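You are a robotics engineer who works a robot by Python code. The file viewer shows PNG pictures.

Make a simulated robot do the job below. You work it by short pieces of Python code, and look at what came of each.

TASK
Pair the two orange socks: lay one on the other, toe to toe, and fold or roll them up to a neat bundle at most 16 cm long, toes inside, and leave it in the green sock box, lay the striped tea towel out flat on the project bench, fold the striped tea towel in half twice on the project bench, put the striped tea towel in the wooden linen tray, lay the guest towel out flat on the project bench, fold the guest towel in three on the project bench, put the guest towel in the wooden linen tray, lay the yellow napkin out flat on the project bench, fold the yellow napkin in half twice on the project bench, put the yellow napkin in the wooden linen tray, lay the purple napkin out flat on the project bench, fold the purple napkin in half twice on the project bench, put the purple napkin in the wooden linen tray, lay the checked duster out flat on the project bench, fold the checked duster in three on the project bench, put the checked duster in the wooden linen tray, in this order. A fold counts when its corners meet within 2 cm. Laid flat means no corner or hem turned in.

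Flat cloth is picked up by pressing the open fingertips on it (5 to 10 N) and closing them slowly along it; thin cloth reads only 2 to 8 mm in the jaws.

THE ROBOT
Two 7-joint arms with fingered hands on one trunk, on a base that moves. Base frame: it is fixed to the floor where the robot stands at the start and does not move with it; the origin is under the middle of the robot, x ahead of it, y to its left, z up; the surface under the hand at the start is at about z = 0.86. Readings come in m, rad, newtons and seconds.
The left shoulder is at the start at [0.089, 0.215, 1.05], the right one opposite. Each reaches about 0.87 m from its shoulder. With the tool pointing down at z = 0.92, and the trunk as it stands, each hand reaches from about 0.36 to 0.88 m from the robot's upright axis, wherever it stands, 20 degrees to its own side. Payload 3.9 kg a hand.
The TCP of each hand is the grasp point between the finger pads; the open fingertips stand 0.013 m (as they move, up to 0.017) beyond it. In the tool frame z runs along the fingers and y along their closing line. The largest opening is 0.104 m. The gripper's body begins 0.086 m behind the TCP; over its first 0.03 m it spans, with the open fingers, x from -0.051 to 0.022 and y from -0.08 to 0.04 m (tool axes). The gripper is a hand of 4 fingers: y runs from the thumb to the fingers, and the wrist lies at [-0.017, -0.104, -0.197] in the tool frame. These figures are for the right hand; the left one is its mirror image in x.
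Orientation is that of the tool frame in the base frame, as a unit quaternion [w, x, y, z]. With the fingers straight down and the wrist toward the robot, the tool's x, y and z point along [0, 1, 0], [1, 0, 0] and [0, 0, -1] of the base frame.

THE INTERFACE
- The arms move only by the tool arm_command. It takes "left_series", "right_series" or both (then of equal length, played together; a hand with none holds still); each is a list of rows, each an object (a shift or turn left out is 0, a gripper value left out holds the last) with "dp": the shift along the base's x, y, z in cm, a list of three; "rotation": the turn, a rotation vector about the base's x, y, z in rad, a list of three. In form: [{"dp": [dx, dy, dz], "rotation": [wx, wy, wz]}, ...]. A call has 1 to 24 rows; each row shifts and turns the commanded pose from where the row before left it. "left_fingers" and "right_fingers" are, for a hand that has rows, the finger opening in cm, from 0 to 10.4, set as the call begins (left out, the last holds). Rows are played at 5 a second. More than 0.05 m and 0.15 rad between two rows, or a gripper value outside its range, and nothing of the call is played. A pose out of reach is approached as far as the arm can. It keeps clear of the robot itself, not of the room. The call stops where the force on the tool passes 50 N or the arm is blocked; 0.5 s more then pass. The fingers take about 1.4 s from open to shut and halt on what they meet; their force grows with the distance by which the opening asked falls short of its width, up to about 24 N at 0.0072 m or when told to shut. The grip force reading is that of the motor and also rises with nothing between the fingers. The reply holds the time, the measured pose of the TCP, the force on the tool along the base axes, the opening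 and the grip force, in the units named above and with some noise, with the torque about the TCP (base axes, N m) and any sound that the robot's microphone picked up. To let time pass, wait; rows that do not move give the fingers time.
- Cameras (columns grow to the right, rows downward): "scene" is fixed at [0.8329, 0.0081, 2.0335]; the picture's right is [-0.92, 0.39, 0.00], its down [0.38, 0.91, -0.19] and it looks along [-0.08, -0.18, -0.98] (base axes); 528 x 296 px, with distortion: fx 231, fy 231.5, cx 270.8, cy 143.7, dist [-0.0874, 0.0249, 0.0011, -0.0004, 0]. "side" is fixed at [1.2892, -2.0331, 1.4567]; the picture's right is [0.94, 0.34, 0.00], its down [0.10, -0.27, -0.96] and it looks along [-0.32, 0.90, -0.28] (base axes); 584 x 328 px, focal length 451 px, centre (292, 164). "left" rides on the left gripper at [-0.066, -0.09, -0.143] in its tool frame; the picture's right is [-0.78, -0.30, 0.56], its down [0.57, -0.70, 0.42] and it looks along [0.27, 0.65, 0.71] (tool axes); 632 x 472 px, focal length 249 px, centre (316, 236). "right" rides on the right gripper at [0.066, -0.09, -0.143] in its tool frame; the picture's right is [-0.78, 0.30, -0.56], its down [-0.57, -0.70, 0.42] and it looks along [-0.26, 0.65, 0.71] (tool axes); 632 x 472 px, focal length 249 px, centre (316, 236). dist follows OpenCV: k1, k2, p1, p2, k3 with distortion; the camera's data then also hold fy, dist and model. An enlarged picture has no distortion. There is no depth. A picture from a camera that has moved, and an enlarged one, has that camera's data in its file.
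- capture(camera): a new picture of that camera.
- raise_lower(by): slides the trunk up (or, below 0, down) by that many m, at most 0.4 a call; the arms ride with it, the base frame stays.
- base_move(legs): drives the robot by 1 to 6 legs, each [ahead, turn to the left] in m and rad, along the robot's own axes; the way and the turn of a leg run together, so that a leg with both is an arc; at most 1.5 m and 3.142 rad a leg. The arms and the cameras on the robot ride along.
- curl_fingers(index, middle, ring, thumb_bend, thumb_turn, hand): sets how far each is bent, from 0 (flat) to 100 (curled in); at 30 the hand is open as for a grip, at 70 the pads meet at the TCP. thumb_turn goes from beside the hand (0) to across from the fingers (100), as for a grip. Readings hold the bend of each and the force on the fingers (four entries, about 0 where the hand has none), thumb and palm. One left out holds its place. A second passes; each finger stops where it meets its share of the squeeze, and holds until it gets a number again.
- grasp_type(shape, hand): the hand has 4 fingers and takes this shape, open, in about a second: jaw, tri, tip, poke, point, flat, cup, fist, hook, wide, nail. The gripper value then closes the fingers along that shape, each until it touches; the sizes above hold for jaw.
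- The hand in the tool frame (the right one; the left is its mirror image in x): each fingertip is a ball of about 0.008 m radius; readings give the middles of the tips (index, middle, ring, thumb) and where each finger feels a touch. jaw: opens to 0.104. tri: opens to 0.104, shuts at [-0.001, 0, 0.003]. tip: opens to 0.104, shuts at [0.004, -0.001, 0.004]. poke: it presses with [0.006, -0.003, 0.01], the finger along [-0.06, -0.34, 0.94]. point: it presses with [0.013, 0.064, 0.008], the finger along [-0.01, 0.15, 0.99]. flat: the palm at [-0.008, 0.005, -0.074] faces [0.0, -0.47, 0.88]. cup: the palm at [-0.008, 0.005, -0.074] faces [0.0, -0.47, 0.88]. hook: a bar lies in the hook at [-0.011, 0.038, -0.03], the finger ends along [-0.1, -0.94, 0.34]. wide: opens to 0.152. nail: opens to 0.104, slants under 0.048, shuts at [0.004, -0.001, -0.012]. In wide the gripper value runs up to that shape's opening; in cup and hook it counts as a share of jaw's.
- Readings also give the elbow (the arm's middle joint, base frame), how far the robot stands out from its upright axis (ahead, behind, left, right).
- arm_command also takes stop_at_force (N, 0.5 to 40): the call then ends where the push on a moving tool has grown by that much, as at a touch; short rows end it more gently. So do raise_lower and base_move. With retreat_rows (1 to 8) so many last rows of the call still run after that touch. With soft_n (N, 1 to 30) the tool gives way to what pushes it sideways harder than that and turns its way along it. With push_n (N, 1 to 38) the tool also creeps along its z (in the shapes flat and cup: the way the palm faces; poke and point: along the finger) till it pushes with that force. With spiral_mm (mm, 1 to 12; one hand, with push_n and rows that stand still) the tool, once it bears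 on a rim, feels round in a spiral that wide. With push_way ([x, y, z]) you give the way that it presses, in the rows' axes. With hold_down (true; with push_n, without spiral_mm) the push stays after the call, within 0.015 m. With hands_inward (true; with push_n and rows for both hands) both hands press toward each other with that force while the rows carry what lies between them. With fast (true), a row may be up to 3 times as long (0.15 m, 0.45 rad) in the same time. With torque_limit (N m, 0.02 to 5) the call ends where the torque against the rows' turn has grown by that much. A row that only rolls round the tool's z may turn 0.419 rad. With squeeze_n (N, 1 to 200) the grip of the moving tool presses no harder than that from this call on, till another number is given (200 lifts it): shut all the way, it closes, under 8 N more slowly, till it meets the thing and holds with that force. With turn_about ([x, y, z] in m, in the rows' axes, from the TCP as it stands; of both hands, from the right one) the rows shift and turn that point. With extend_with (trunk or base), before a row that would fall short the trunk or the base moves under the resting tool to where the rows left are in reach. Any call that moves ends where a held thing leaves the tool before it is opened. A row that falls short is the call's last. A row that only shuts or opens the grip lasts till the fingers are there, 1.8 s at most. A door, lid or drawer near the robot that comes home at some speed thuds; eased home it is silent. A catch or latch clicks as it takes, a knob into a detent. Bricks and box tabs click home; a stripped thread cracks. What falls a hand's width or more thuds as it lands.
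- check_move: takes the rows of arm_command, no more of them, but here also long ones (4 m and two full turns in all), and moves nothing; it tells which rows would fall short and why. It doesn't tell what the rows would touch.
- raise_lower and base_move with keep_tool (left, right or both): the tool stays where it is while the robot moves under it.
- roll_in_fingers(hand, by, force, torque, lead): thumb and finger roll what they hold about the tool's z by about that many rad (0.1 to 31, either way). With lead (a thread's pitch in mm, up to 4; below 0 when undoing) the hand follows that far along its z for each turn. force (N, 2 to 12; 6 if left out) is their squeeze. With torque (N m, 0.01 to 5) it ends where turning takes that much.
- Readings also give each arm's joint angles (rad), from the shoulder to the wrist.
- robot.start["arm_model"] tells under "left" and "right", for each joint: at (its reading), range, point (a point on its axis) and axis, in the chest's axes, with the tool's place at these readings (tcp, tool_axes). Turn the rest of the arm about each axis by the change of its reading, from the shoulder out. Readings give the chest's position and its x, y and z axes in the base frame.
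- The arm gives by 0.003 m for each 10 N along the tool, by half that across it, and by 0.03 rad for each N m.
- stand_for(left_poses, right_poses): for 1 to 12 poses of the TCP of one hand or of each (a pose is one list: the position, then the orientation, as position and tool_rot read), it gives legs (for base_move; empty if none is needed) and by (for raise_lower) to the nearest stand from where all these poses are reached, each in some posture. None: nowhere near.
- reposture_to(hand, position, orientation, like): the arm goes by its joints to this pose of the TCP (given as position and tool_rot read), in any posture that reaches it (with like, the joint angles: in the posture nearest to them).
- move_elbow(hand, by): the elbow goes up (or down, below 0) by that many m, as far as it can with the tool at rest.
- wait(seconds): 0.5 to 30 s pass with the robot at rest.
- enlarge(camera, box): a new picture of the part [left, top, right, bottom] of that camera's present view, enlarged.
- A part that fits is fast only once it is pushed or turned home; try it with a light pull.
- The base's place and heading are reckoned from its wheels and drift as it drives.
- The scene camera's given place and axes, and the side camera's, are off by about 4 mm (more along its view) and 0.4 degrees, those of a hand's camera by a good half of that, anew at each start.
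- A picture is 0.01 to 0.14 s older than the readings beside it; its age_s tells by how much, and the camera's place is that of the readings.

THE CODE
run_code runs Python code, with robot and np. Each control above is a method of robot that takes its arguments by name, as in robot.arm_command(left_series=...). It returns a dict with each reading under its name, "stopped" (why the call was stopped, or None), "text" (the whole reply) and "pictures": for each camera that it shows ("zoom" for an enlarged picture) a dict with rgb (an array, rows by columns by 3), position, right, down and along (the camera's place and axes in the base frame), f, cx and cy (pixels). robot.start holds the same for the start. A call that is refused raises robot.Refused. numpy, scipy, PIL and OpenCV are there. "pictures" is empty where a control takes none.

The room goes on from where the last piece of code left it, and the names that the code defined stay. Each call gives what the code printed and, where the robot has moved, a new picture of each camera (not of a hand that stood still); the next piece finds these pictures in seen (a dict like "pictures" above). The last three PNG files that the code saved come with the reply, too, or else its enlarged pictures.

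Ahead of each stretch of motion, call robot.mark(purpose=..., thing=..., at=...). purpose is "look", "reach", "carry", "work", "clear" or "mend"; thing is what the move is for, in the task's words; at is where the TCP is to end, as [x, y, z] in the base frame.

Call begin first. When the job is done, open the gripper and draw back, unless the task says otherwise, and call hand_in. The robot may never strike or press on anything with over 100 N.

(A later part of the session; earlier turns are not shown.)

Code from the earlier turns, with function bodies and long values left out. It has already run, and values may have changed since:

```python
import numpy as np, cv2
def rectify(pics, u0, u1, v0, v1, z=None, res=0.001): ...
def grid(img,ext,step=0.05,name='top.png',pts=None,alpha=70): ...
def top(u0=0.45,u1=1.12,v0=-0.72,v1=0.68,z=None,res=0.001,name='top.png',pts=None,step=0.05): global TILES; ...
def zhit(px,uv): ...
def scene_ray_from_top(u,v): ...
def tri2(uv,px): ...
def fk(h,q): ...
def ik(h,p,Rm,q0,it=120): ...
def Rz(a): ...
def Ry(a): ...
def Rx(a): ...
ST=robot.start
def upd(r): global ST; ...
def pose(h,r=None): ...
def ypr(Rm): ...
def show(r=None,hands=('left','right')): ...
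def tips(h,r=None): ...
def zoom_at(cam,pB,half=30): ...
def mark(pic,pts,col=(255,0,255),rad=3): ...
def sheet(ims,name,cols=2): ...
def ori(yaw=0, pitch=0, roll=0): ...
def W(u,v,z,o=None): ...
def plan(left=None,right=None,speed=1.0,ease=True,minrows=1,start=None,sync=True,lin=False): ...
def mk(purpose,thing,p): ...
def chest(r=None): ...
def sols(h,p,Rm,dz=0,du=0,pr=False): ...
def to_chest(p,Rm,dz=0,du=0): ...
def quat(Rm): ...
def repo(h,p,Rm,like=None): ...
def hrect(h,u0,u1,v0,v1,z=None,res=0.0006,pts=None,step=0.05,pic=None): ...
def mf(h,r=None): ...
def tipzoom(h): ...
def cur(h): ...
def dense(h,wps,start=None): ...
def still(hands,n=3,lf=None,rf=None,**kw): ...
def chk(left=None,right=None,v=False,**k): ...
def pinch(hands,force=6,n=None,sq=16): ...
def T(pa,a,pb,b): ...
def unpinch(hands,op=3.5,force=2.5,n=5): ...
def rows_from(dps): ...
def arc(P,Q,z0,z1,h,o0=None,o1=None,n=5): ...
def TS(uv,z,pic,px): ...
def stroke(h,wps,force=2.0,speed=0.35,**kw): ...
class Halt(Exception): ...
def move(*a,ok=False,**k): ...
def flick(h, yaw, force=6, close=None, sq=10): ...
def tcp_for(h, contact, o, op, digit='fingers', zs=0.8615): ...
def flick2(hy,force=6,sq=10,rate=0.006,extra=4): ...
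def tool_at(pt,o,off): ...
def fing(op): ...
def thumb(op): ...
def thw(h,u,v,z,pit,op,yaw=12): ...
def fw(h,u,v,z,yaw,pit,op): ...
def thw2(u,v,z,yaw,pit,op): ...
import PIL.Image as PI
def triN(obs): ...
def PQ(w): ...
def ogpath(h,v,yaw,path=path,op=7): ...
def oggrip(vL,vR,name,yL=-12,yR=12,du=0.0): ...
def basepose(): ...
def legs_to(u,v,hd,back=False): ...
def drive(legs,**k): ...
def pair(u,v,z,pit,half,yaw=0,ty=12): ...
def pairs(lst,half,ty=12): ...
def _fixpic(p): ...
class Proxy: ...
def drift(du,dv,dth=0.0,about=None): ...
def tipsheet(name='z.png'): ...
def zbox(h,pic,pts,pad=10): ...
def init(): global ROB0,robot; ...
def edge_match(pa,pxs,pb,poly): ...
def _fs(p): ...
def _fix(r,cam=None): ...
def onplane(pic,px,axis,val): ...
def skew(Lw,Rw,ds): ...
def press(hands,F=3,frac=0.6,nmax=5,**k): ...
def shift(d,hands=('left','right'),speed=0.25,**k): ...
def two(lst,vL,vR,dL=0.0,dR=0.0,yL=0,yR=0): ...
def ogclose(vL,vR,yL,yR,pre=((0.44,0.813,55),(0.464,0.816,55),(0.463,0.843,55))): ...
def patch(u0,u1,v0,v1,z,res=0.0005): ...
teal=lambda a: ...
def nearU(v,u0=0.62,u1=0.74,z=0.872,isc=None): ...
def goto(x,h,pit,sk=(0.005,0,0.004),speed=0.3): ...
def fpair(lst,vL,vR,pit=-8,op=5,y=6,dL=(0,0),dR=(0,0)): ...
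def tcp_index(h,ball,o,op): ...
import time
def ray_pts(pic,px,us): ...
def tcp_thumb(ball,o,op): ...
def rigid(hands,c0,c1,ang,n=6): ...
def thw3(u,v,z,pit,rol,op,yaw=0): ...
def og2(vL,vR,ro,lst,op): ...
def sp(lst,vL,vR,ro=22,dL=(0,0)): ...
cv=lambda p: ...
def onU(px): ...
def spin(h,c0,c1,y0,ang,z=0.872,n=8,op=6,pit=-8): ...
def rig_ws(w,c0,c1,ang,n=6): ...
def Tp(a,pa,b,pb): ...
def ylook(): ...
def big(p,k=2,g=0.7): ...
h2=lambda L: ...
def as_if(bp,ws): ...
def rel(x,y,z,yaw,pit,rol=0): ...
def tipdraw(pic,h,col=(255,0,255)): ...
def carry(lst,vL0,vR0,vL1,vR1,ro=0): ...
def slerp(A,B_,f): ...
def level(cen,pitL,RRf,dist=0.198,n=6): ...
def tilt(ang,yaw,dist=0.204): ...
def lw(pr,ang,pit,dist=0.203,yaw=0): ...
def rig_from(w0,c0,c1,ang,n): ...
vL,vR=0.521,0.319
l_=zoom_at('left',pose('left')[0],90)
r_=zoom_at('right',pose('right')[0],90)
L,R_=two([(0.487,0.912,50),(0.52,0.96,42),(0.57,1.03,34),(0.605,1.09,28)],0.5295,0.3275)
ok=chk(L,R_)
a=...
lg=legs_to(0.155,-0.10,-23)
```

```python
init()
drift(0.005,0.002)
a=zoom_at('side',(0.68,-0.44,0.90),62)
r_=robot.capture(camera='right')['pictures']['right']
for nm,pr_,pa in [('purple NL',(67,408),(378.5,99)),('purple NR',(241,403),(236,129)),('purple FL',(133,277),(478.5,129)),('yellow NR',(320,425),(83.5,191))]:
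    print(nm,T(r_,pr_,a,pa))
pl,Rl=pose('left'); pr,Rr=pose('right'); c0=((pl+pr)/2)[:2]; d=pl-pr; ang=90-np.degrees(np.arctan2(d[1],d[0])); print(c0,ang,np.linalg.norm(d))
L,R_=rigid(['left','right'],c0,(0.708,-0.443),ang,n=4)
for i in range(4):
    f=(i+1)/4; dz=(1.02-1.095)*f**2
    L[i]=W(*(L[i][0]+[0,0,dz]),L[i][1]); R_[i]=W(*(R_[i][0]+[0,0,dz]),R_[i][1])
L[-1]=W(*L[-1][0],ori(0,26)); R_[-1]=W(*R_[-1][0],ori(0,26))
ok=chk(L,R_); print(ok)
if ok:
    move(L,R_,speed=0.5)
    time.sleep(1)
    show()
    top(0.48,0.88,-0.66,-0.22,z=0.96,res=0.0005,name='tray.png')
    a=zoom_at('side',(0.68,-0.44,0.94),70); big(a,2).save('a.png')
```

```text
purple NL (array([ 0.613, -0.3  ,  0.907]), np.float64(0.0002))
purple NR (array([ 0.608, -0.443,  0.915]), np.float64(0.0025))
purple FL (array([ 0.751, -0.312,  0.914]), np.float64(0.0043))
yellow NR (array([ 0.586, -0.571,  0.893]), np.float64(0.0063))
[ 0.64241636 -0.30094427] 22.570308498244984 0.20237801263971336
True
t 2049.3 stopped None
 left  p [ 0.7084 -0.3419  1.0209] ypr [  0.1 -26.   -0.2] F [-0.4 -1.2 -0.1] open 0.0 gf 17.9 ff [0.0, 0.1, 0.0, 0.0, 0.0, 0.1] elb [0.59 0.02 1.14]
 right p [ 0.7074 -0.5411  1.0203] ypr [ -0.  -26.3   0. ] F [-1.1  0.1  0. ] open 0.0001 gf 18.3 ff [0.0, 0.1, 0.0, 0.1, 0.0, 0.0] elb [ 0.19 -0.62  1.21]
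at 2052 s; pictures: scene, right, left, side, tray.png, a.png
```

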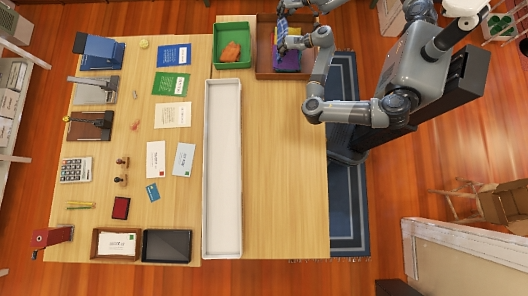

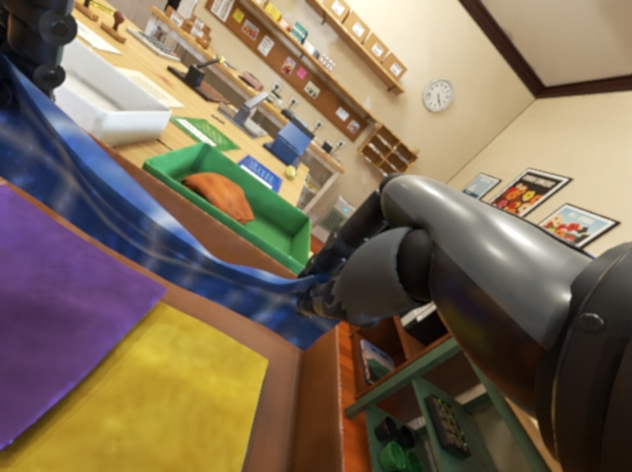

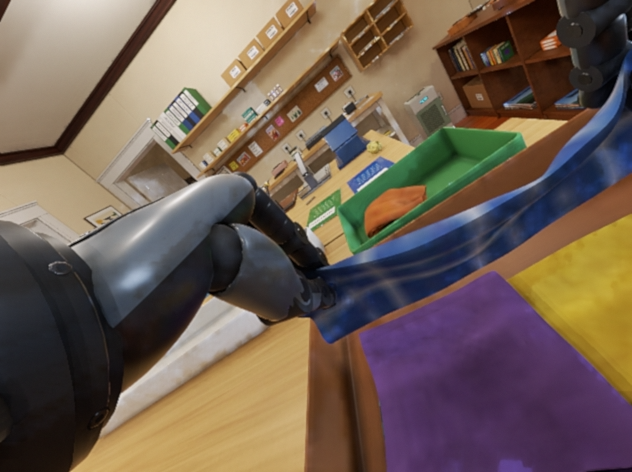

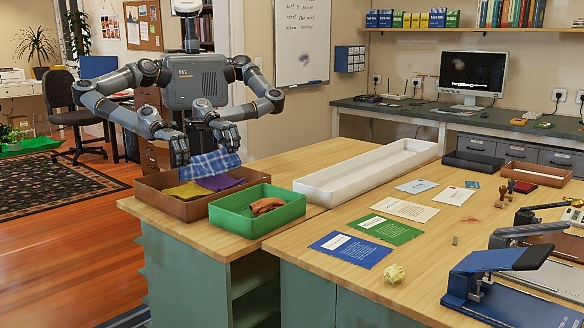

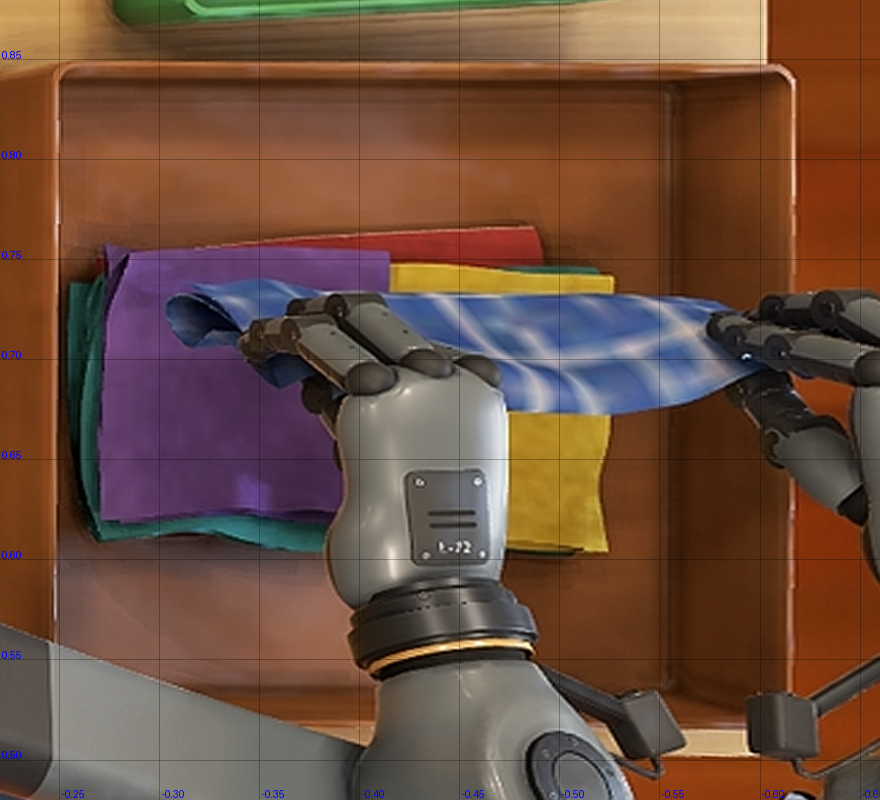

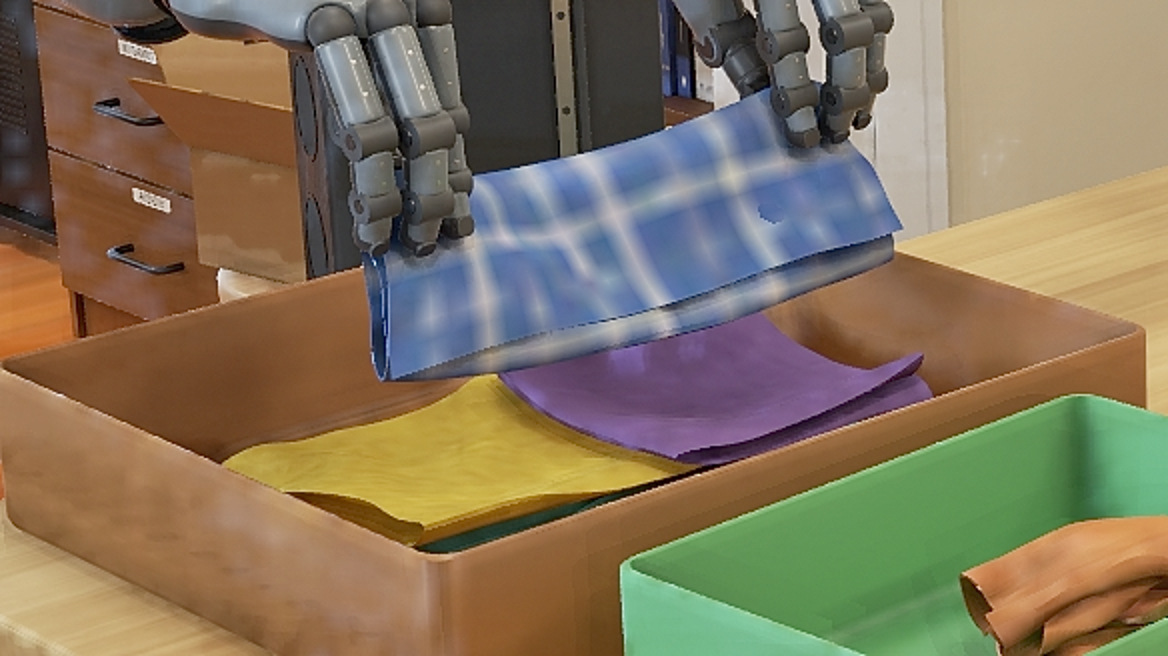

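```python
init()
vL,vR=-0.342,-0.5425
lay=[(0.708,0.975,26),(0.703,0.957,27),(0.688,0.944,29),(0.674,0.934,31),(0.667,0.929,32)]
L=[W(u,vL,z,ori(0,p_)) for u,z,p_ in lay]; R_=[W(u,vR,z-0.010,ori(0,p_)) for u,z,p_ in lay]
ok=chk(L,R_); print(ok)
if ok:
    mk('carry','checked duster',R_[-1][0])
    move(L,R_,speed=0.35)
    show()
    top(0.48,0.88,-0.66,-0.22,z=0.905,res=0.0005,name='tray.png')
    a=zoom_at('side',(0.68,-0.44,0.92),62); big(a,2).save('a.png')
```

```text
True
t 2057.1 stopped None
 left  p [ 0.6648 -0.3416  0.9281] ypr [ -0.  -31.9  -0.2] F [-0.6  0.8  0.1] open 0.0 gf 17.9 ff [0.0, 0.1, 0.0, 0.1, 0.0, 0.0] elb [0.57 0.   1.1 ]
 right p [ 0.6646 -0.5439  0.9188] ypr [  0.2 -31.8  -0. ] F [-0.6  0.3  0.2] open 0.0001 gf 17.8 ff [0.1, 0.0, 0.0, 0.1, 0.0, 0.0] elb [ 0.13 -0.56  1.09]
at 2057 s; pictures: scene, right, left, side, tray.png, a.png
```

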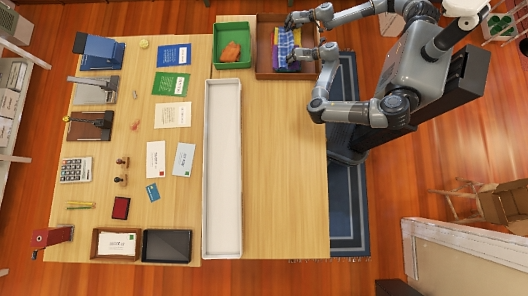

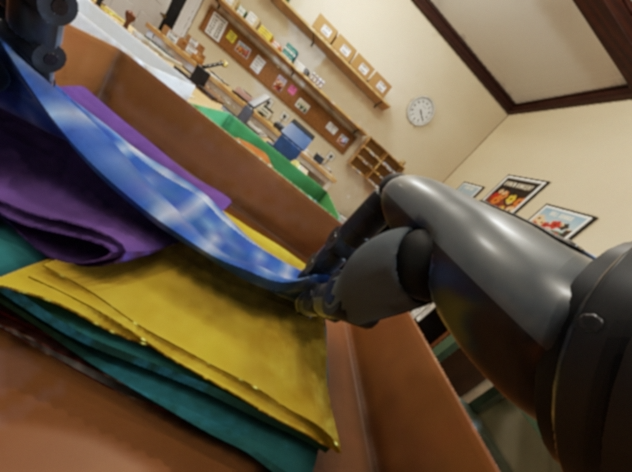

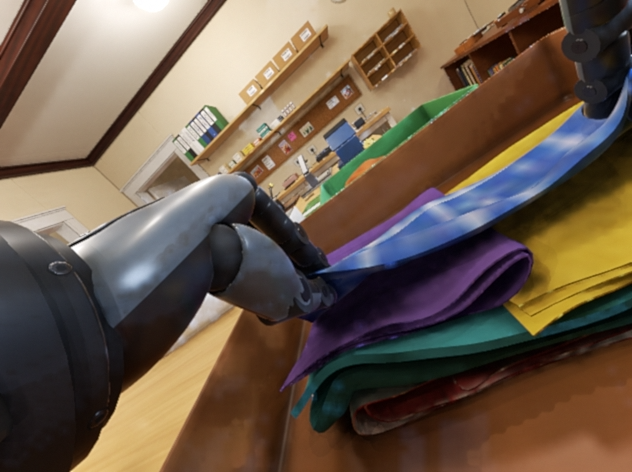

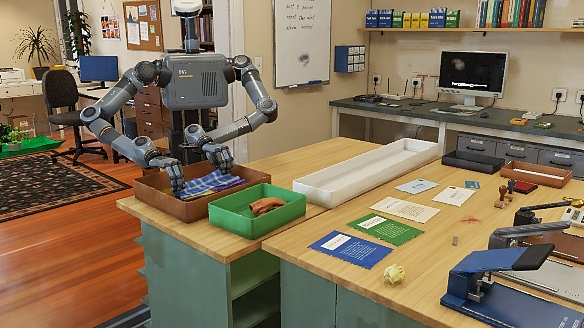

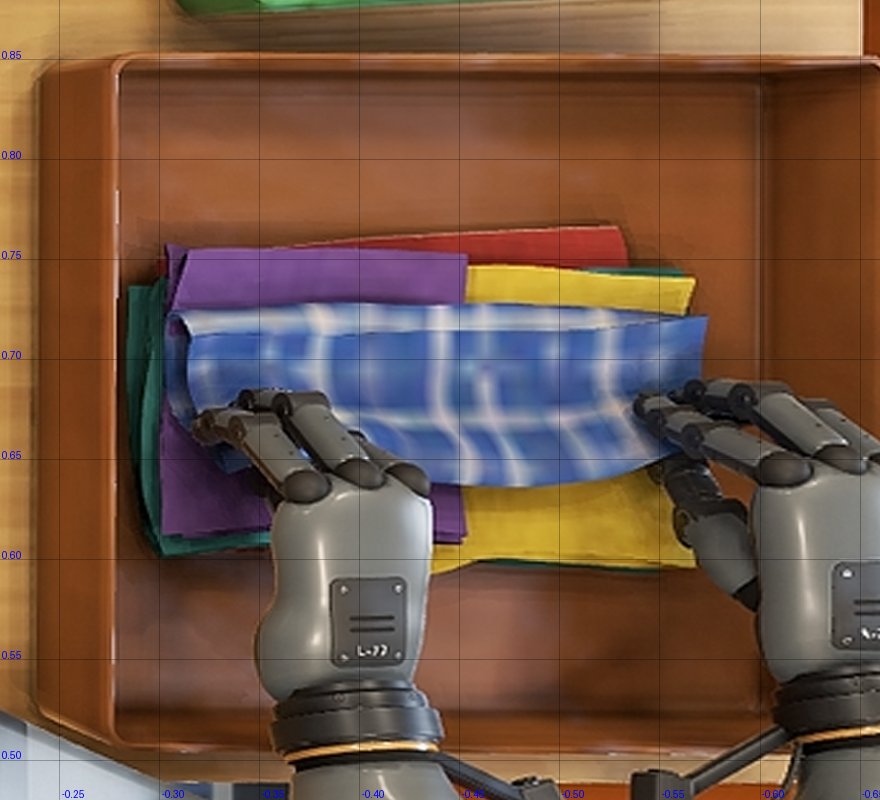

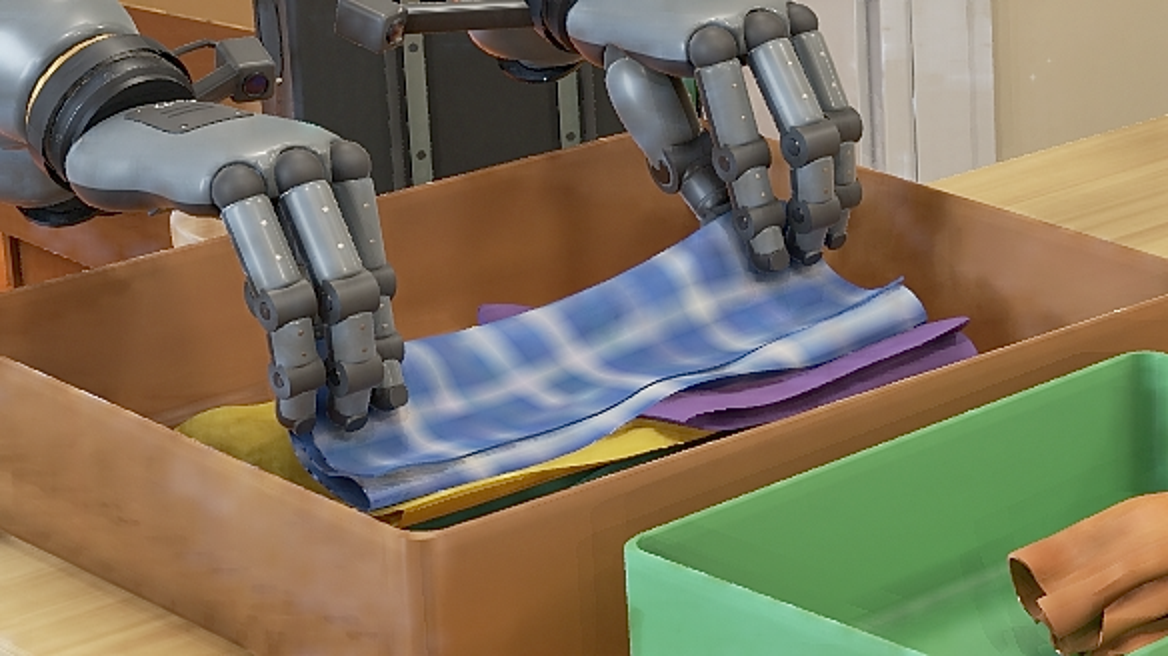

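```python
init()
mk('clear','checked duster',(0.60,-0.5425,1.0))
L=[W(0.665,vL,0.931,ori(0,32))]; R_=[W(0.665,vR,0.921,ori(0,32))]
move(L,R_,speed=0.3,lf=3.0,rf=3.0,minrows=2,hold=2)
wd=[(0.645,0.934,30),(0.627,0.939,27),(0.615,0.955,24),(0.608,1.0,20)]
L=[W(u,vL,z,ori(0,p_)) for u,z,p_ in wd]; R_=[W(u,vR,z-0.008,ori(0,p_)) for u,z,p_ in wd]
ok=chk(L,R_); print(ok)
if ok:
    move(L,R_,speed=0.4)
    time.sleep(1.5)
    show()
    top(0.48,0.88,-0.66,-0.22,z=0.905,res=0.0005,name='tray.png')
    a=zoom_at('side',(0.68,-0.44,0.91),55); big(a,2).save('a.png')
```

```text
True
t 2060.8 stopped None
 left  p [ 0.6059 -0.3421  0.9998] ypr [  0.1 -20.    0.4] F [-0.8 -0.2 -0.3] open 0.0298 gf 0.0 ff [0.0, 0.0, 0.0, 0.1, 0.1, 0.0] elb [ 0.53 -0.    1.06]
 right p [ 0.6064 -0.5415  0.9908] ypr [ -0.3 -20.3  -0. ] F [-0.7 -0.2  0.3] open 0.0305 gf 0.0 ff [0.0, 0.1, 0.0, 0.0, 0.0, 0.0] elb [ 0.12 -0.62  1.24]
at 2061 s; pictures: scene, right, left, side, tray.png, a.png
```

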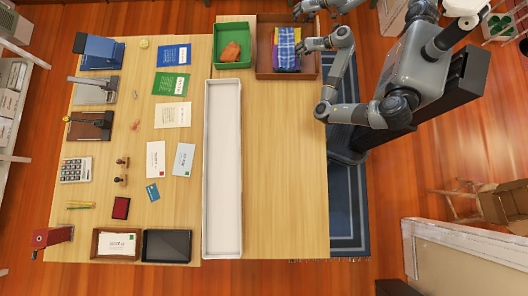

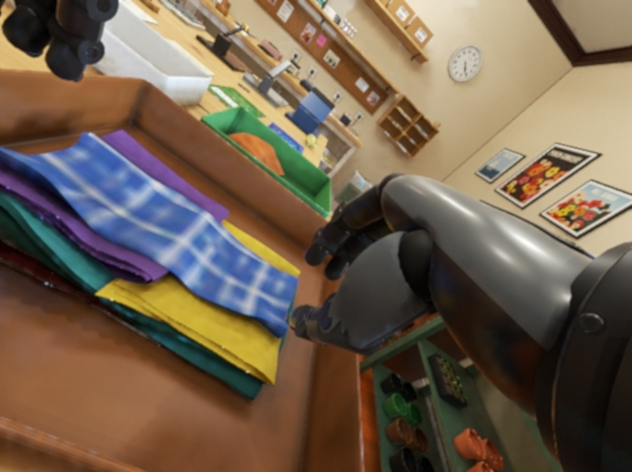

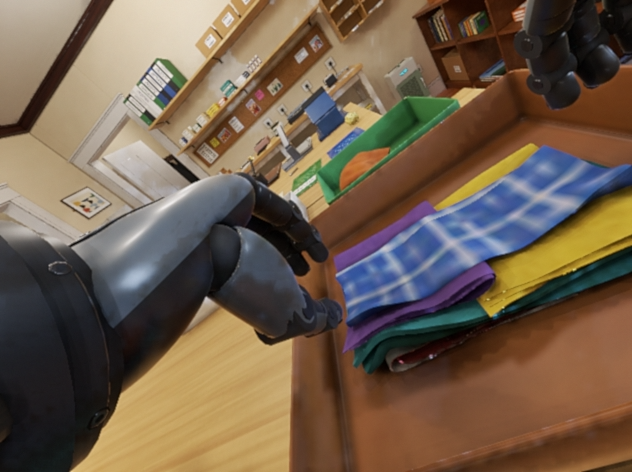

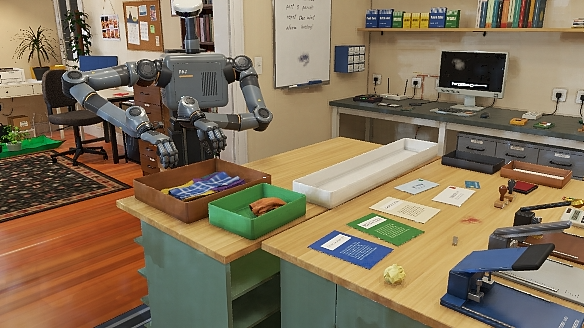

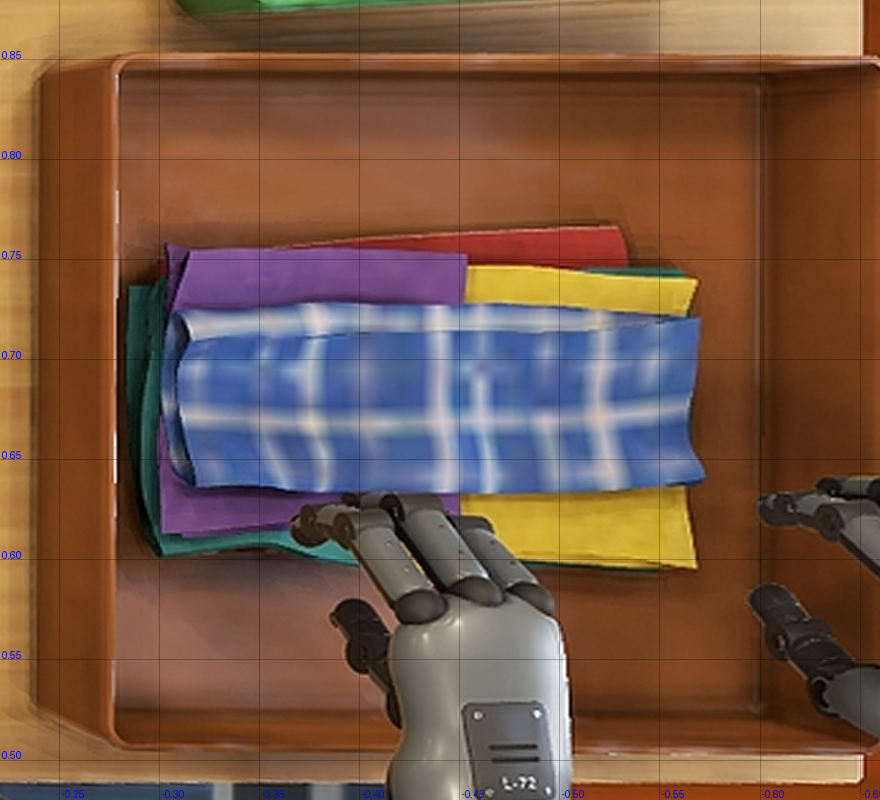

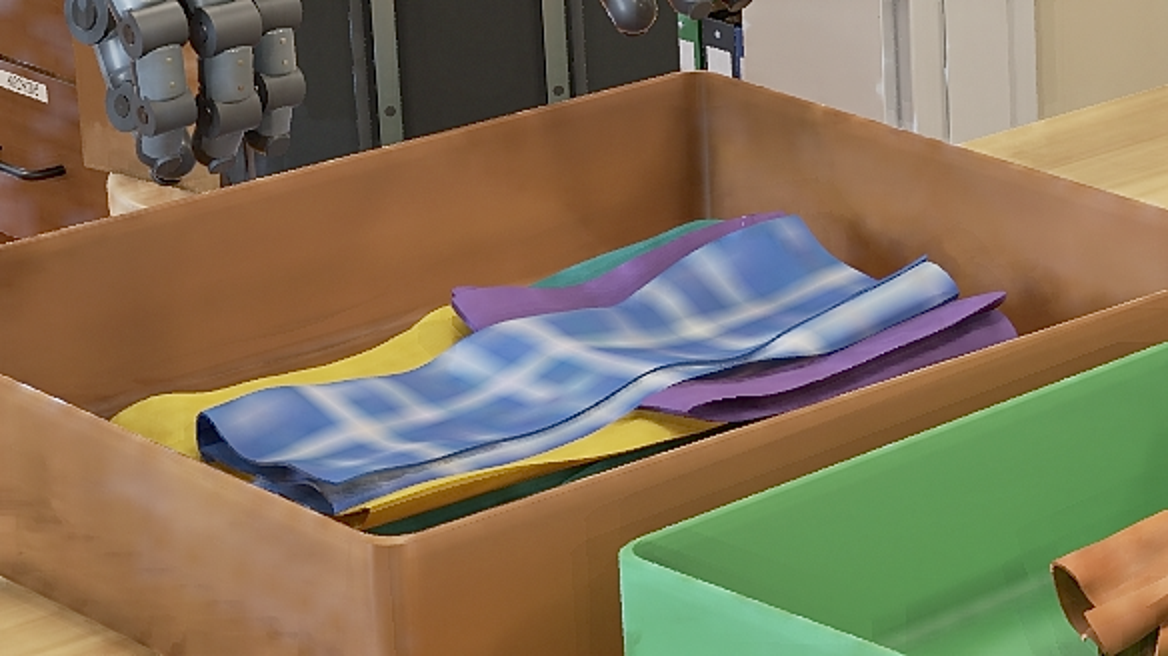

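```python
init()
s1=zoom_at('scene',(0.68,-0.315,0.91),22); a1=zoom_at('side',(0.69,-0.315,0.915),22); a2=zoom_at('side',(0.68,-0.56,0.90),22); s2=zoom_at('scene',(0.68,-0.56,0.90),22)
big(s1,2).save('s1.png'); big(a1,2).save('a1.png'); big(a2,2).save('a2.png')
```

```text
at 2061 s; pictures: s1.png, a1.png, a2.png
```

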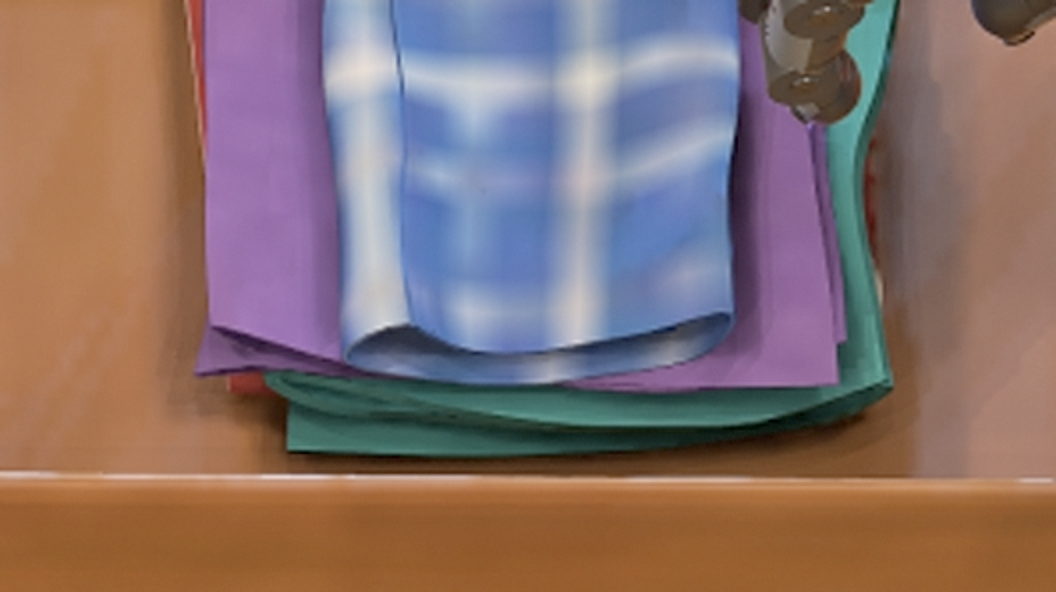

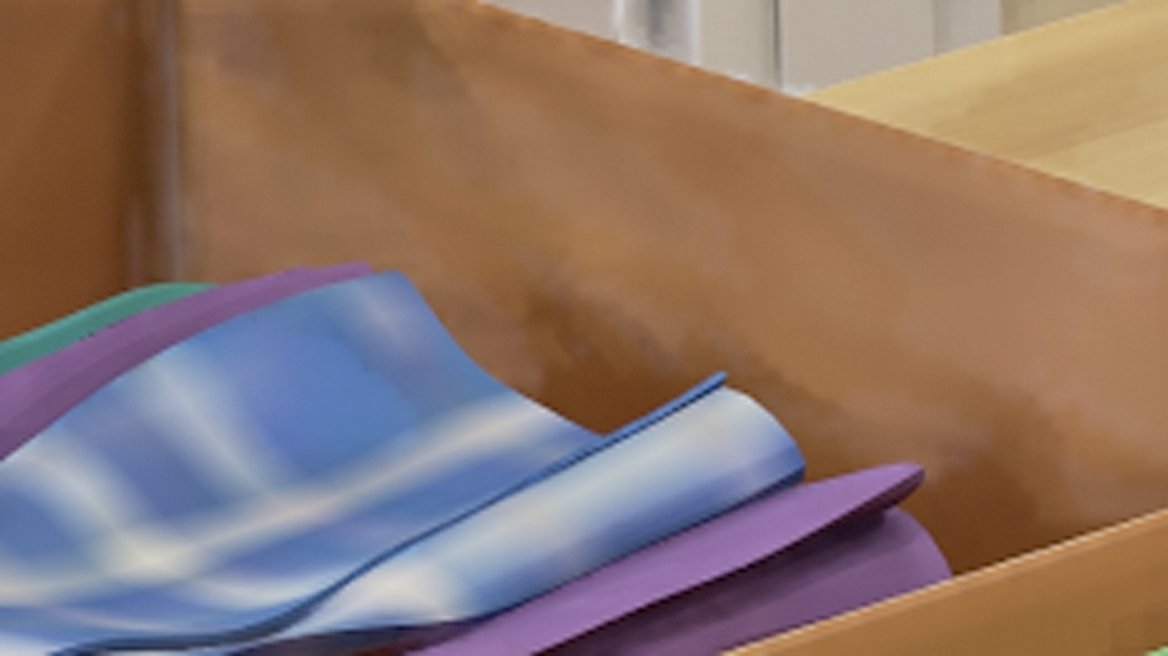

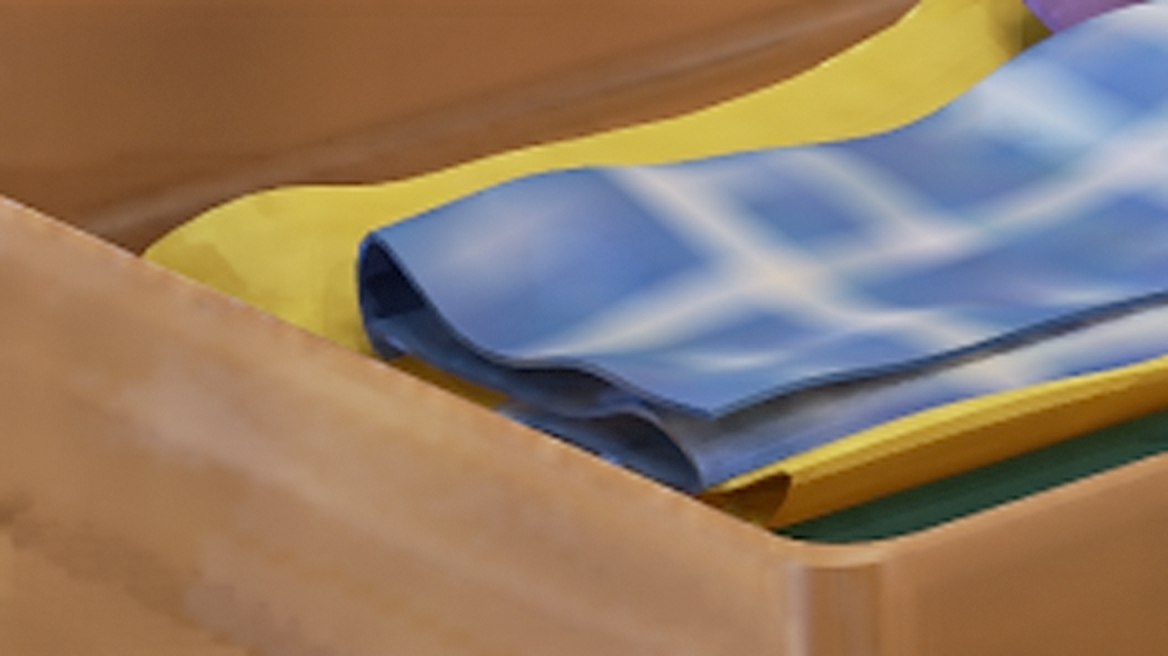

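```python
init()
Lt=T(s1,(206,162),a1,(362,187)); Lc=T(s1,(172.5,178),a1,(402,234)); Ln=T(s1,(366,157),a1,(200,136))
print('L top',Lt,'L crease',Lc,np.linalg.norm(Lt[0]-Lc[0]),'L near apex',Ln)
for nm,px in [('R top',(714,415)),('R crease',(700,488)),('R inner',(370,320)),('R apex',(372,235))]:
    print(nm,onplane(a2,(px[0]/2,px[1]/2),1,-0.572))
big(s2,2).save('s2.png')
g_=zoom_at('scene',(0.98,-0.45,0.88),40); g2_=zoom_at('side',(0.98,-0.45,0.88),60); sheet([big(g_,1),big(g2_,1)],'g.png')
```

```text
L top (array([ 0.71 , -0.31 ,  0.914]), np.float64(0.0001)) L crease (array([ 0.724, -0.309,  0.903]), np.float64(0.0003)) 0.017832554500127024 L near apex (array([ 0.638, -0.312,  0.915]), np.float64(0.0006))
R top [ 0.726 -0.572  0.905]
R crease [ 0.722 -0.572  0.894]
R inner [ 0.646 -0.572  0.898]
R apex [ 0.648 -0.572  0.91 ]
at 2061 s; pictures: s2.png, g.png
```

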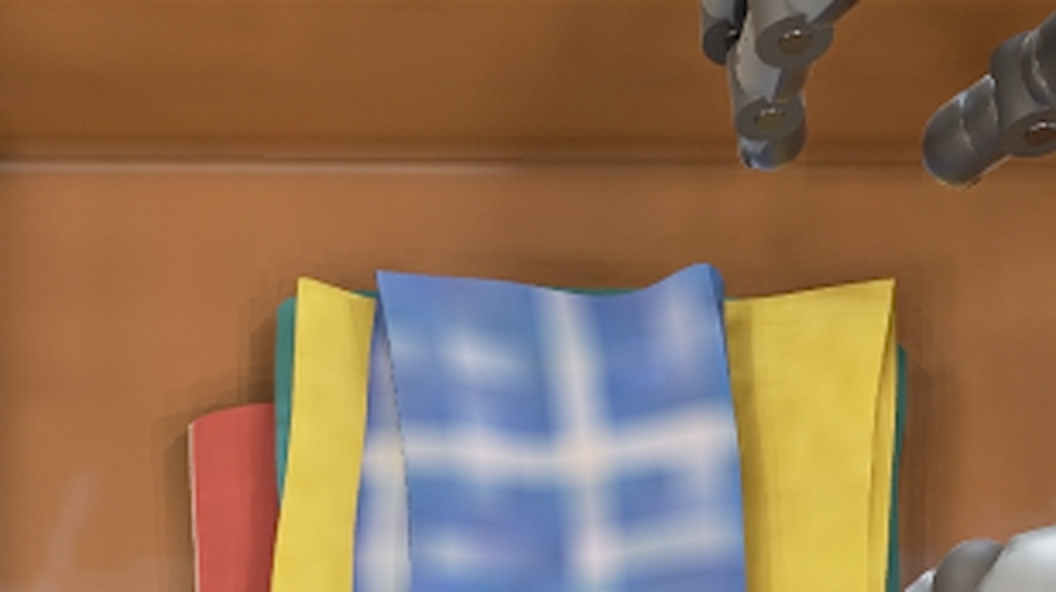

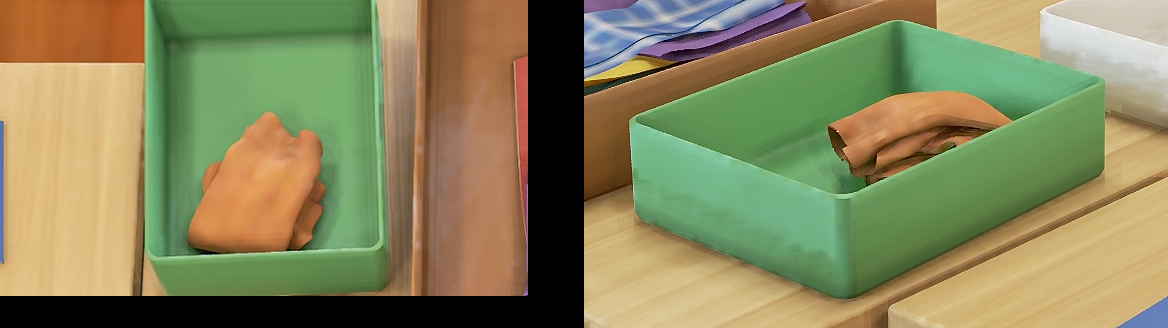

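```python
init()
L=[W(0.53,-0.27,1.09,ori(-10,12))]; R_=[W(0.50,-0.52,1.09,ori(-10,12))]
ok=chk(L,R_); print(ok)
if ok:
    mk('clear','checked duster',R_[-1][0])
    move(L,R_,speed=0.6,lf=9,rf=9)
    upd(robot.wait(seconds=1.5))
    show()
    top(0.45,1.15,-0.72,0.68,z=0.88,res=0.0011,name='top.png')
    a=zoom_at('side',(0.75,-0.44,0.91),85); big(a,2).save('a.png')
    s1=zoom_at('scene',(0.68,-0.315,0.91),22); big(s1,2).save('s1.png')
```

```text
5 rows: left hand would fall short: row 5 (row 5: the arm would meet the robot's body; short by 0.012 m and 0.017 rad; another posture of the arm reaches the last pose; with extend_with the robot looks for a place from which the rows are in reach)
False
at 2061 s; pictures: scene, side
```

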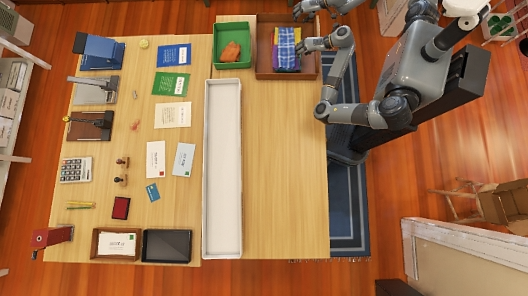

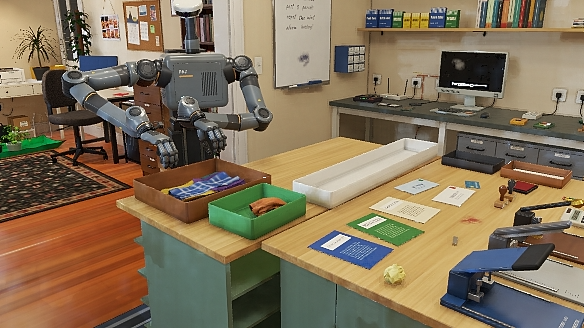

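```python
init()
L=[W(0.59,-0.21,1.10,ori(-22,10))]; R_=[W(0.50,-0.52,1.10,ori(-12,10))]
ok=chk(L,R_); print(ok)
if ok:
    mk('clear','checked duster',R_[-1][0])
    move(L,R_,speed=0.6,lf=9,rf=9)
    upd(robot.wait(seconds=1.5))
    show()
    top(0.45,1.15,-0.72,0.68,z=0.88,res=0.0011,name='top.png')
    a=zoom_at('side',(0.75,-0.44,0.91),85); big(a,2).save('a.png')
    s1=zoom_at('scene',(0.68,-0.44,0.91),50); big(s1,2).save('s1.png')
```

```text
True
t 2064.6 stopped None
 left  p [ 0.5902 -0.2093  1.1004] ypr [-22.  -10.1  -0.2] F [ 0.  -0.5  0. ] open 0.0912 gf 0.1 ff [0.0, 0.0, 0.1, 0.0, 0.1, 0.1] elb [0.48 0.09 1.02]
 right p [ 0.4991 -0.5191  1.1017] ypr [-11.6  -9.9  -0. ] F [ 0.2 -0.7  0.9] open 0.0904 gf 0.0 ff [0.0, 0.0, 0.0, 0.0, 0.0, 0.0] elb [ 0.07 -0.52  1.47]
at 2065 s; pictures: scene, right, left, side, top.png, a.png, s1.png
```

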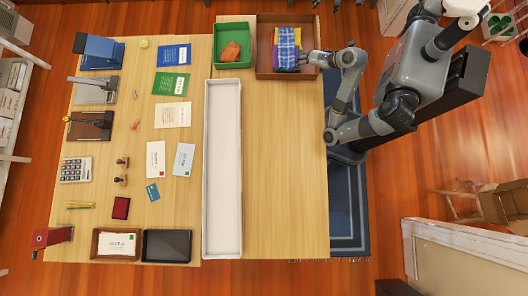

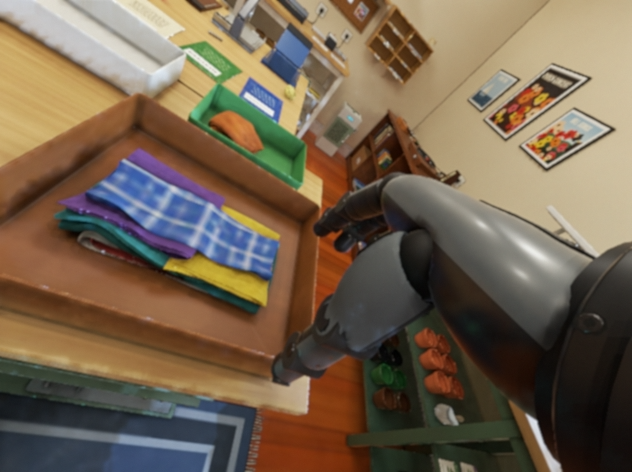

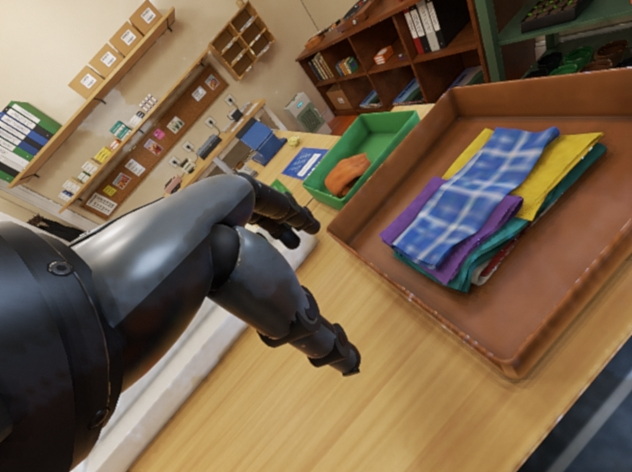

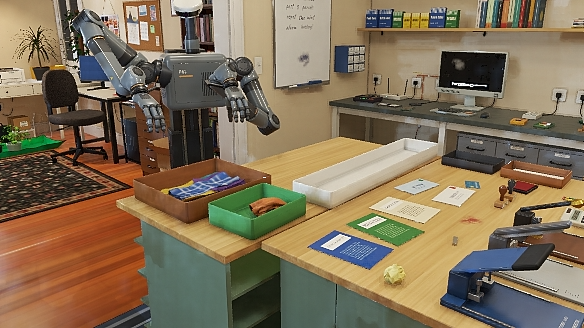

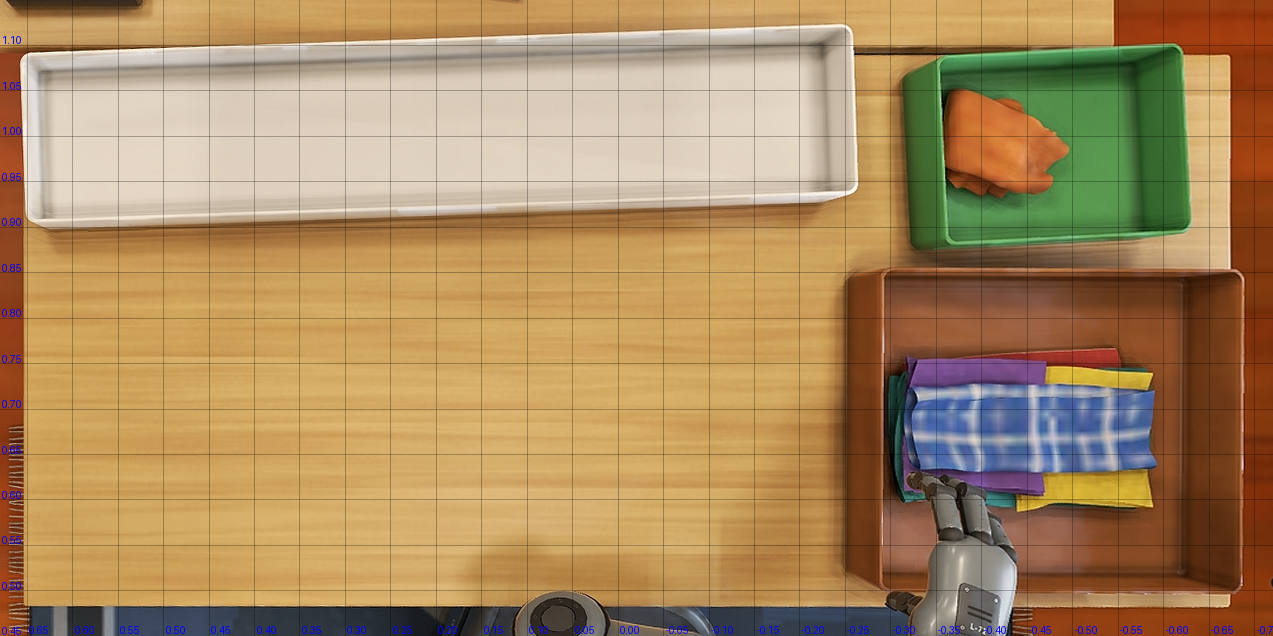

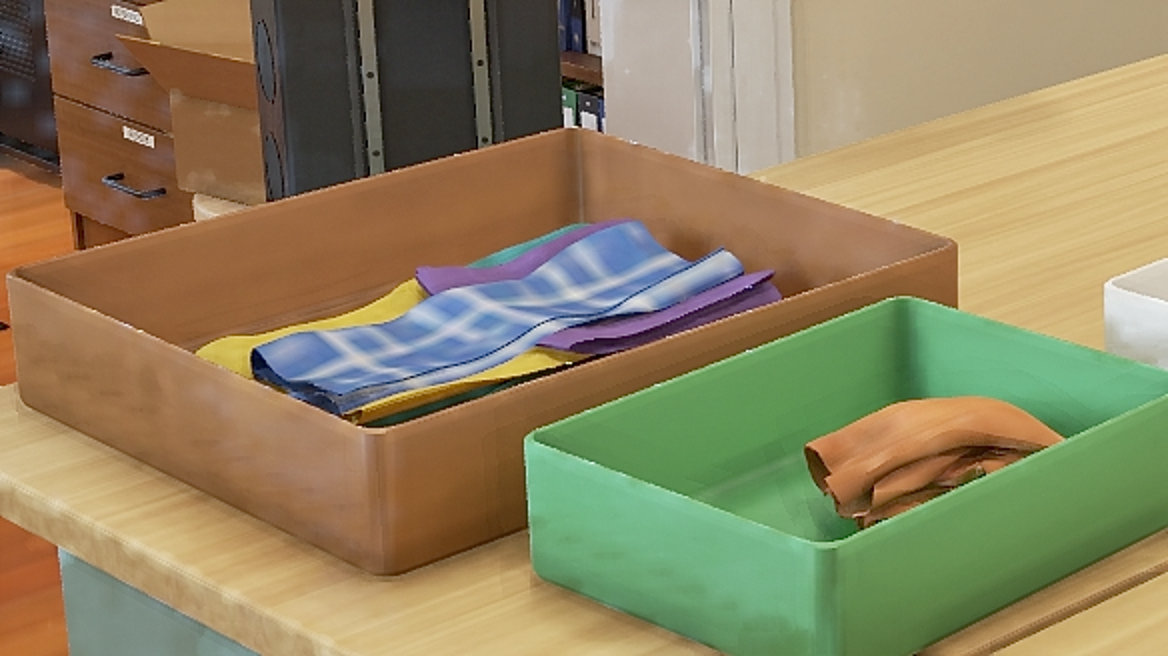

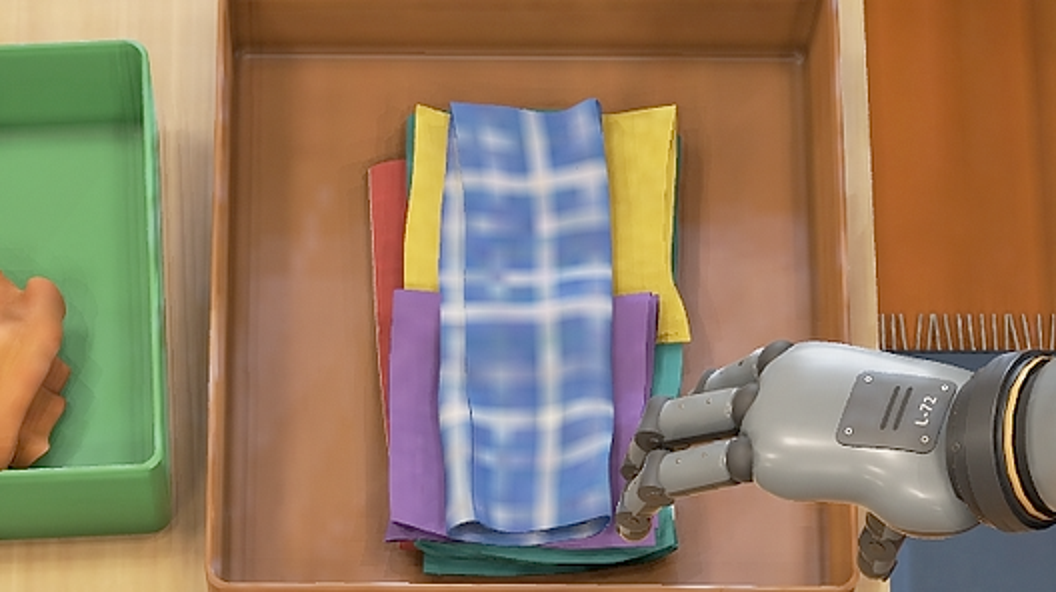

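```python
init()
show()
now=robot.capture(camera='scene')['pictures']['scene']
st=robot.start['pictures']['scene']
A=PI.fromarray(st['rgb'][:,20:360]).resize((1020,888),PI.BICUBIC); Bn=PI.fromarray(now['rgb'][:,20:360]).resize((1020,888),PI.BICUBIC)
A.save('start.png'); Bn.save('now.png')
top(0.85,1.15,-0.68,-0.28,z=0.89,res=0.0005,name='socks.png')
```

```text
t 2064.6 stopped None
 left  p [ 0.5902 -0.2093  1.1004] ypr [-22.  -10.1  -0.2] F [ 0.  -0.5  0. ] open 0.0912 gf 0.1 ff [0.0, 0.0, 0.1, 0.0, 0.1, 0.1] elb [0.48 0.09 1.02]
 right p [ 0.4991 -0.5191  1.1017] ypr [-11.6  -9.9  -0. ] F [ 0.2 -0.7  0.9] open 0.0904 gf 0.0 ff [0.0, 0.0, 0.0, 0.0, 0.0, 0.0] elb [ 0.07 -0.52  1.47]
at 2065 s; pictures: start.png, now.png, socks.png
```

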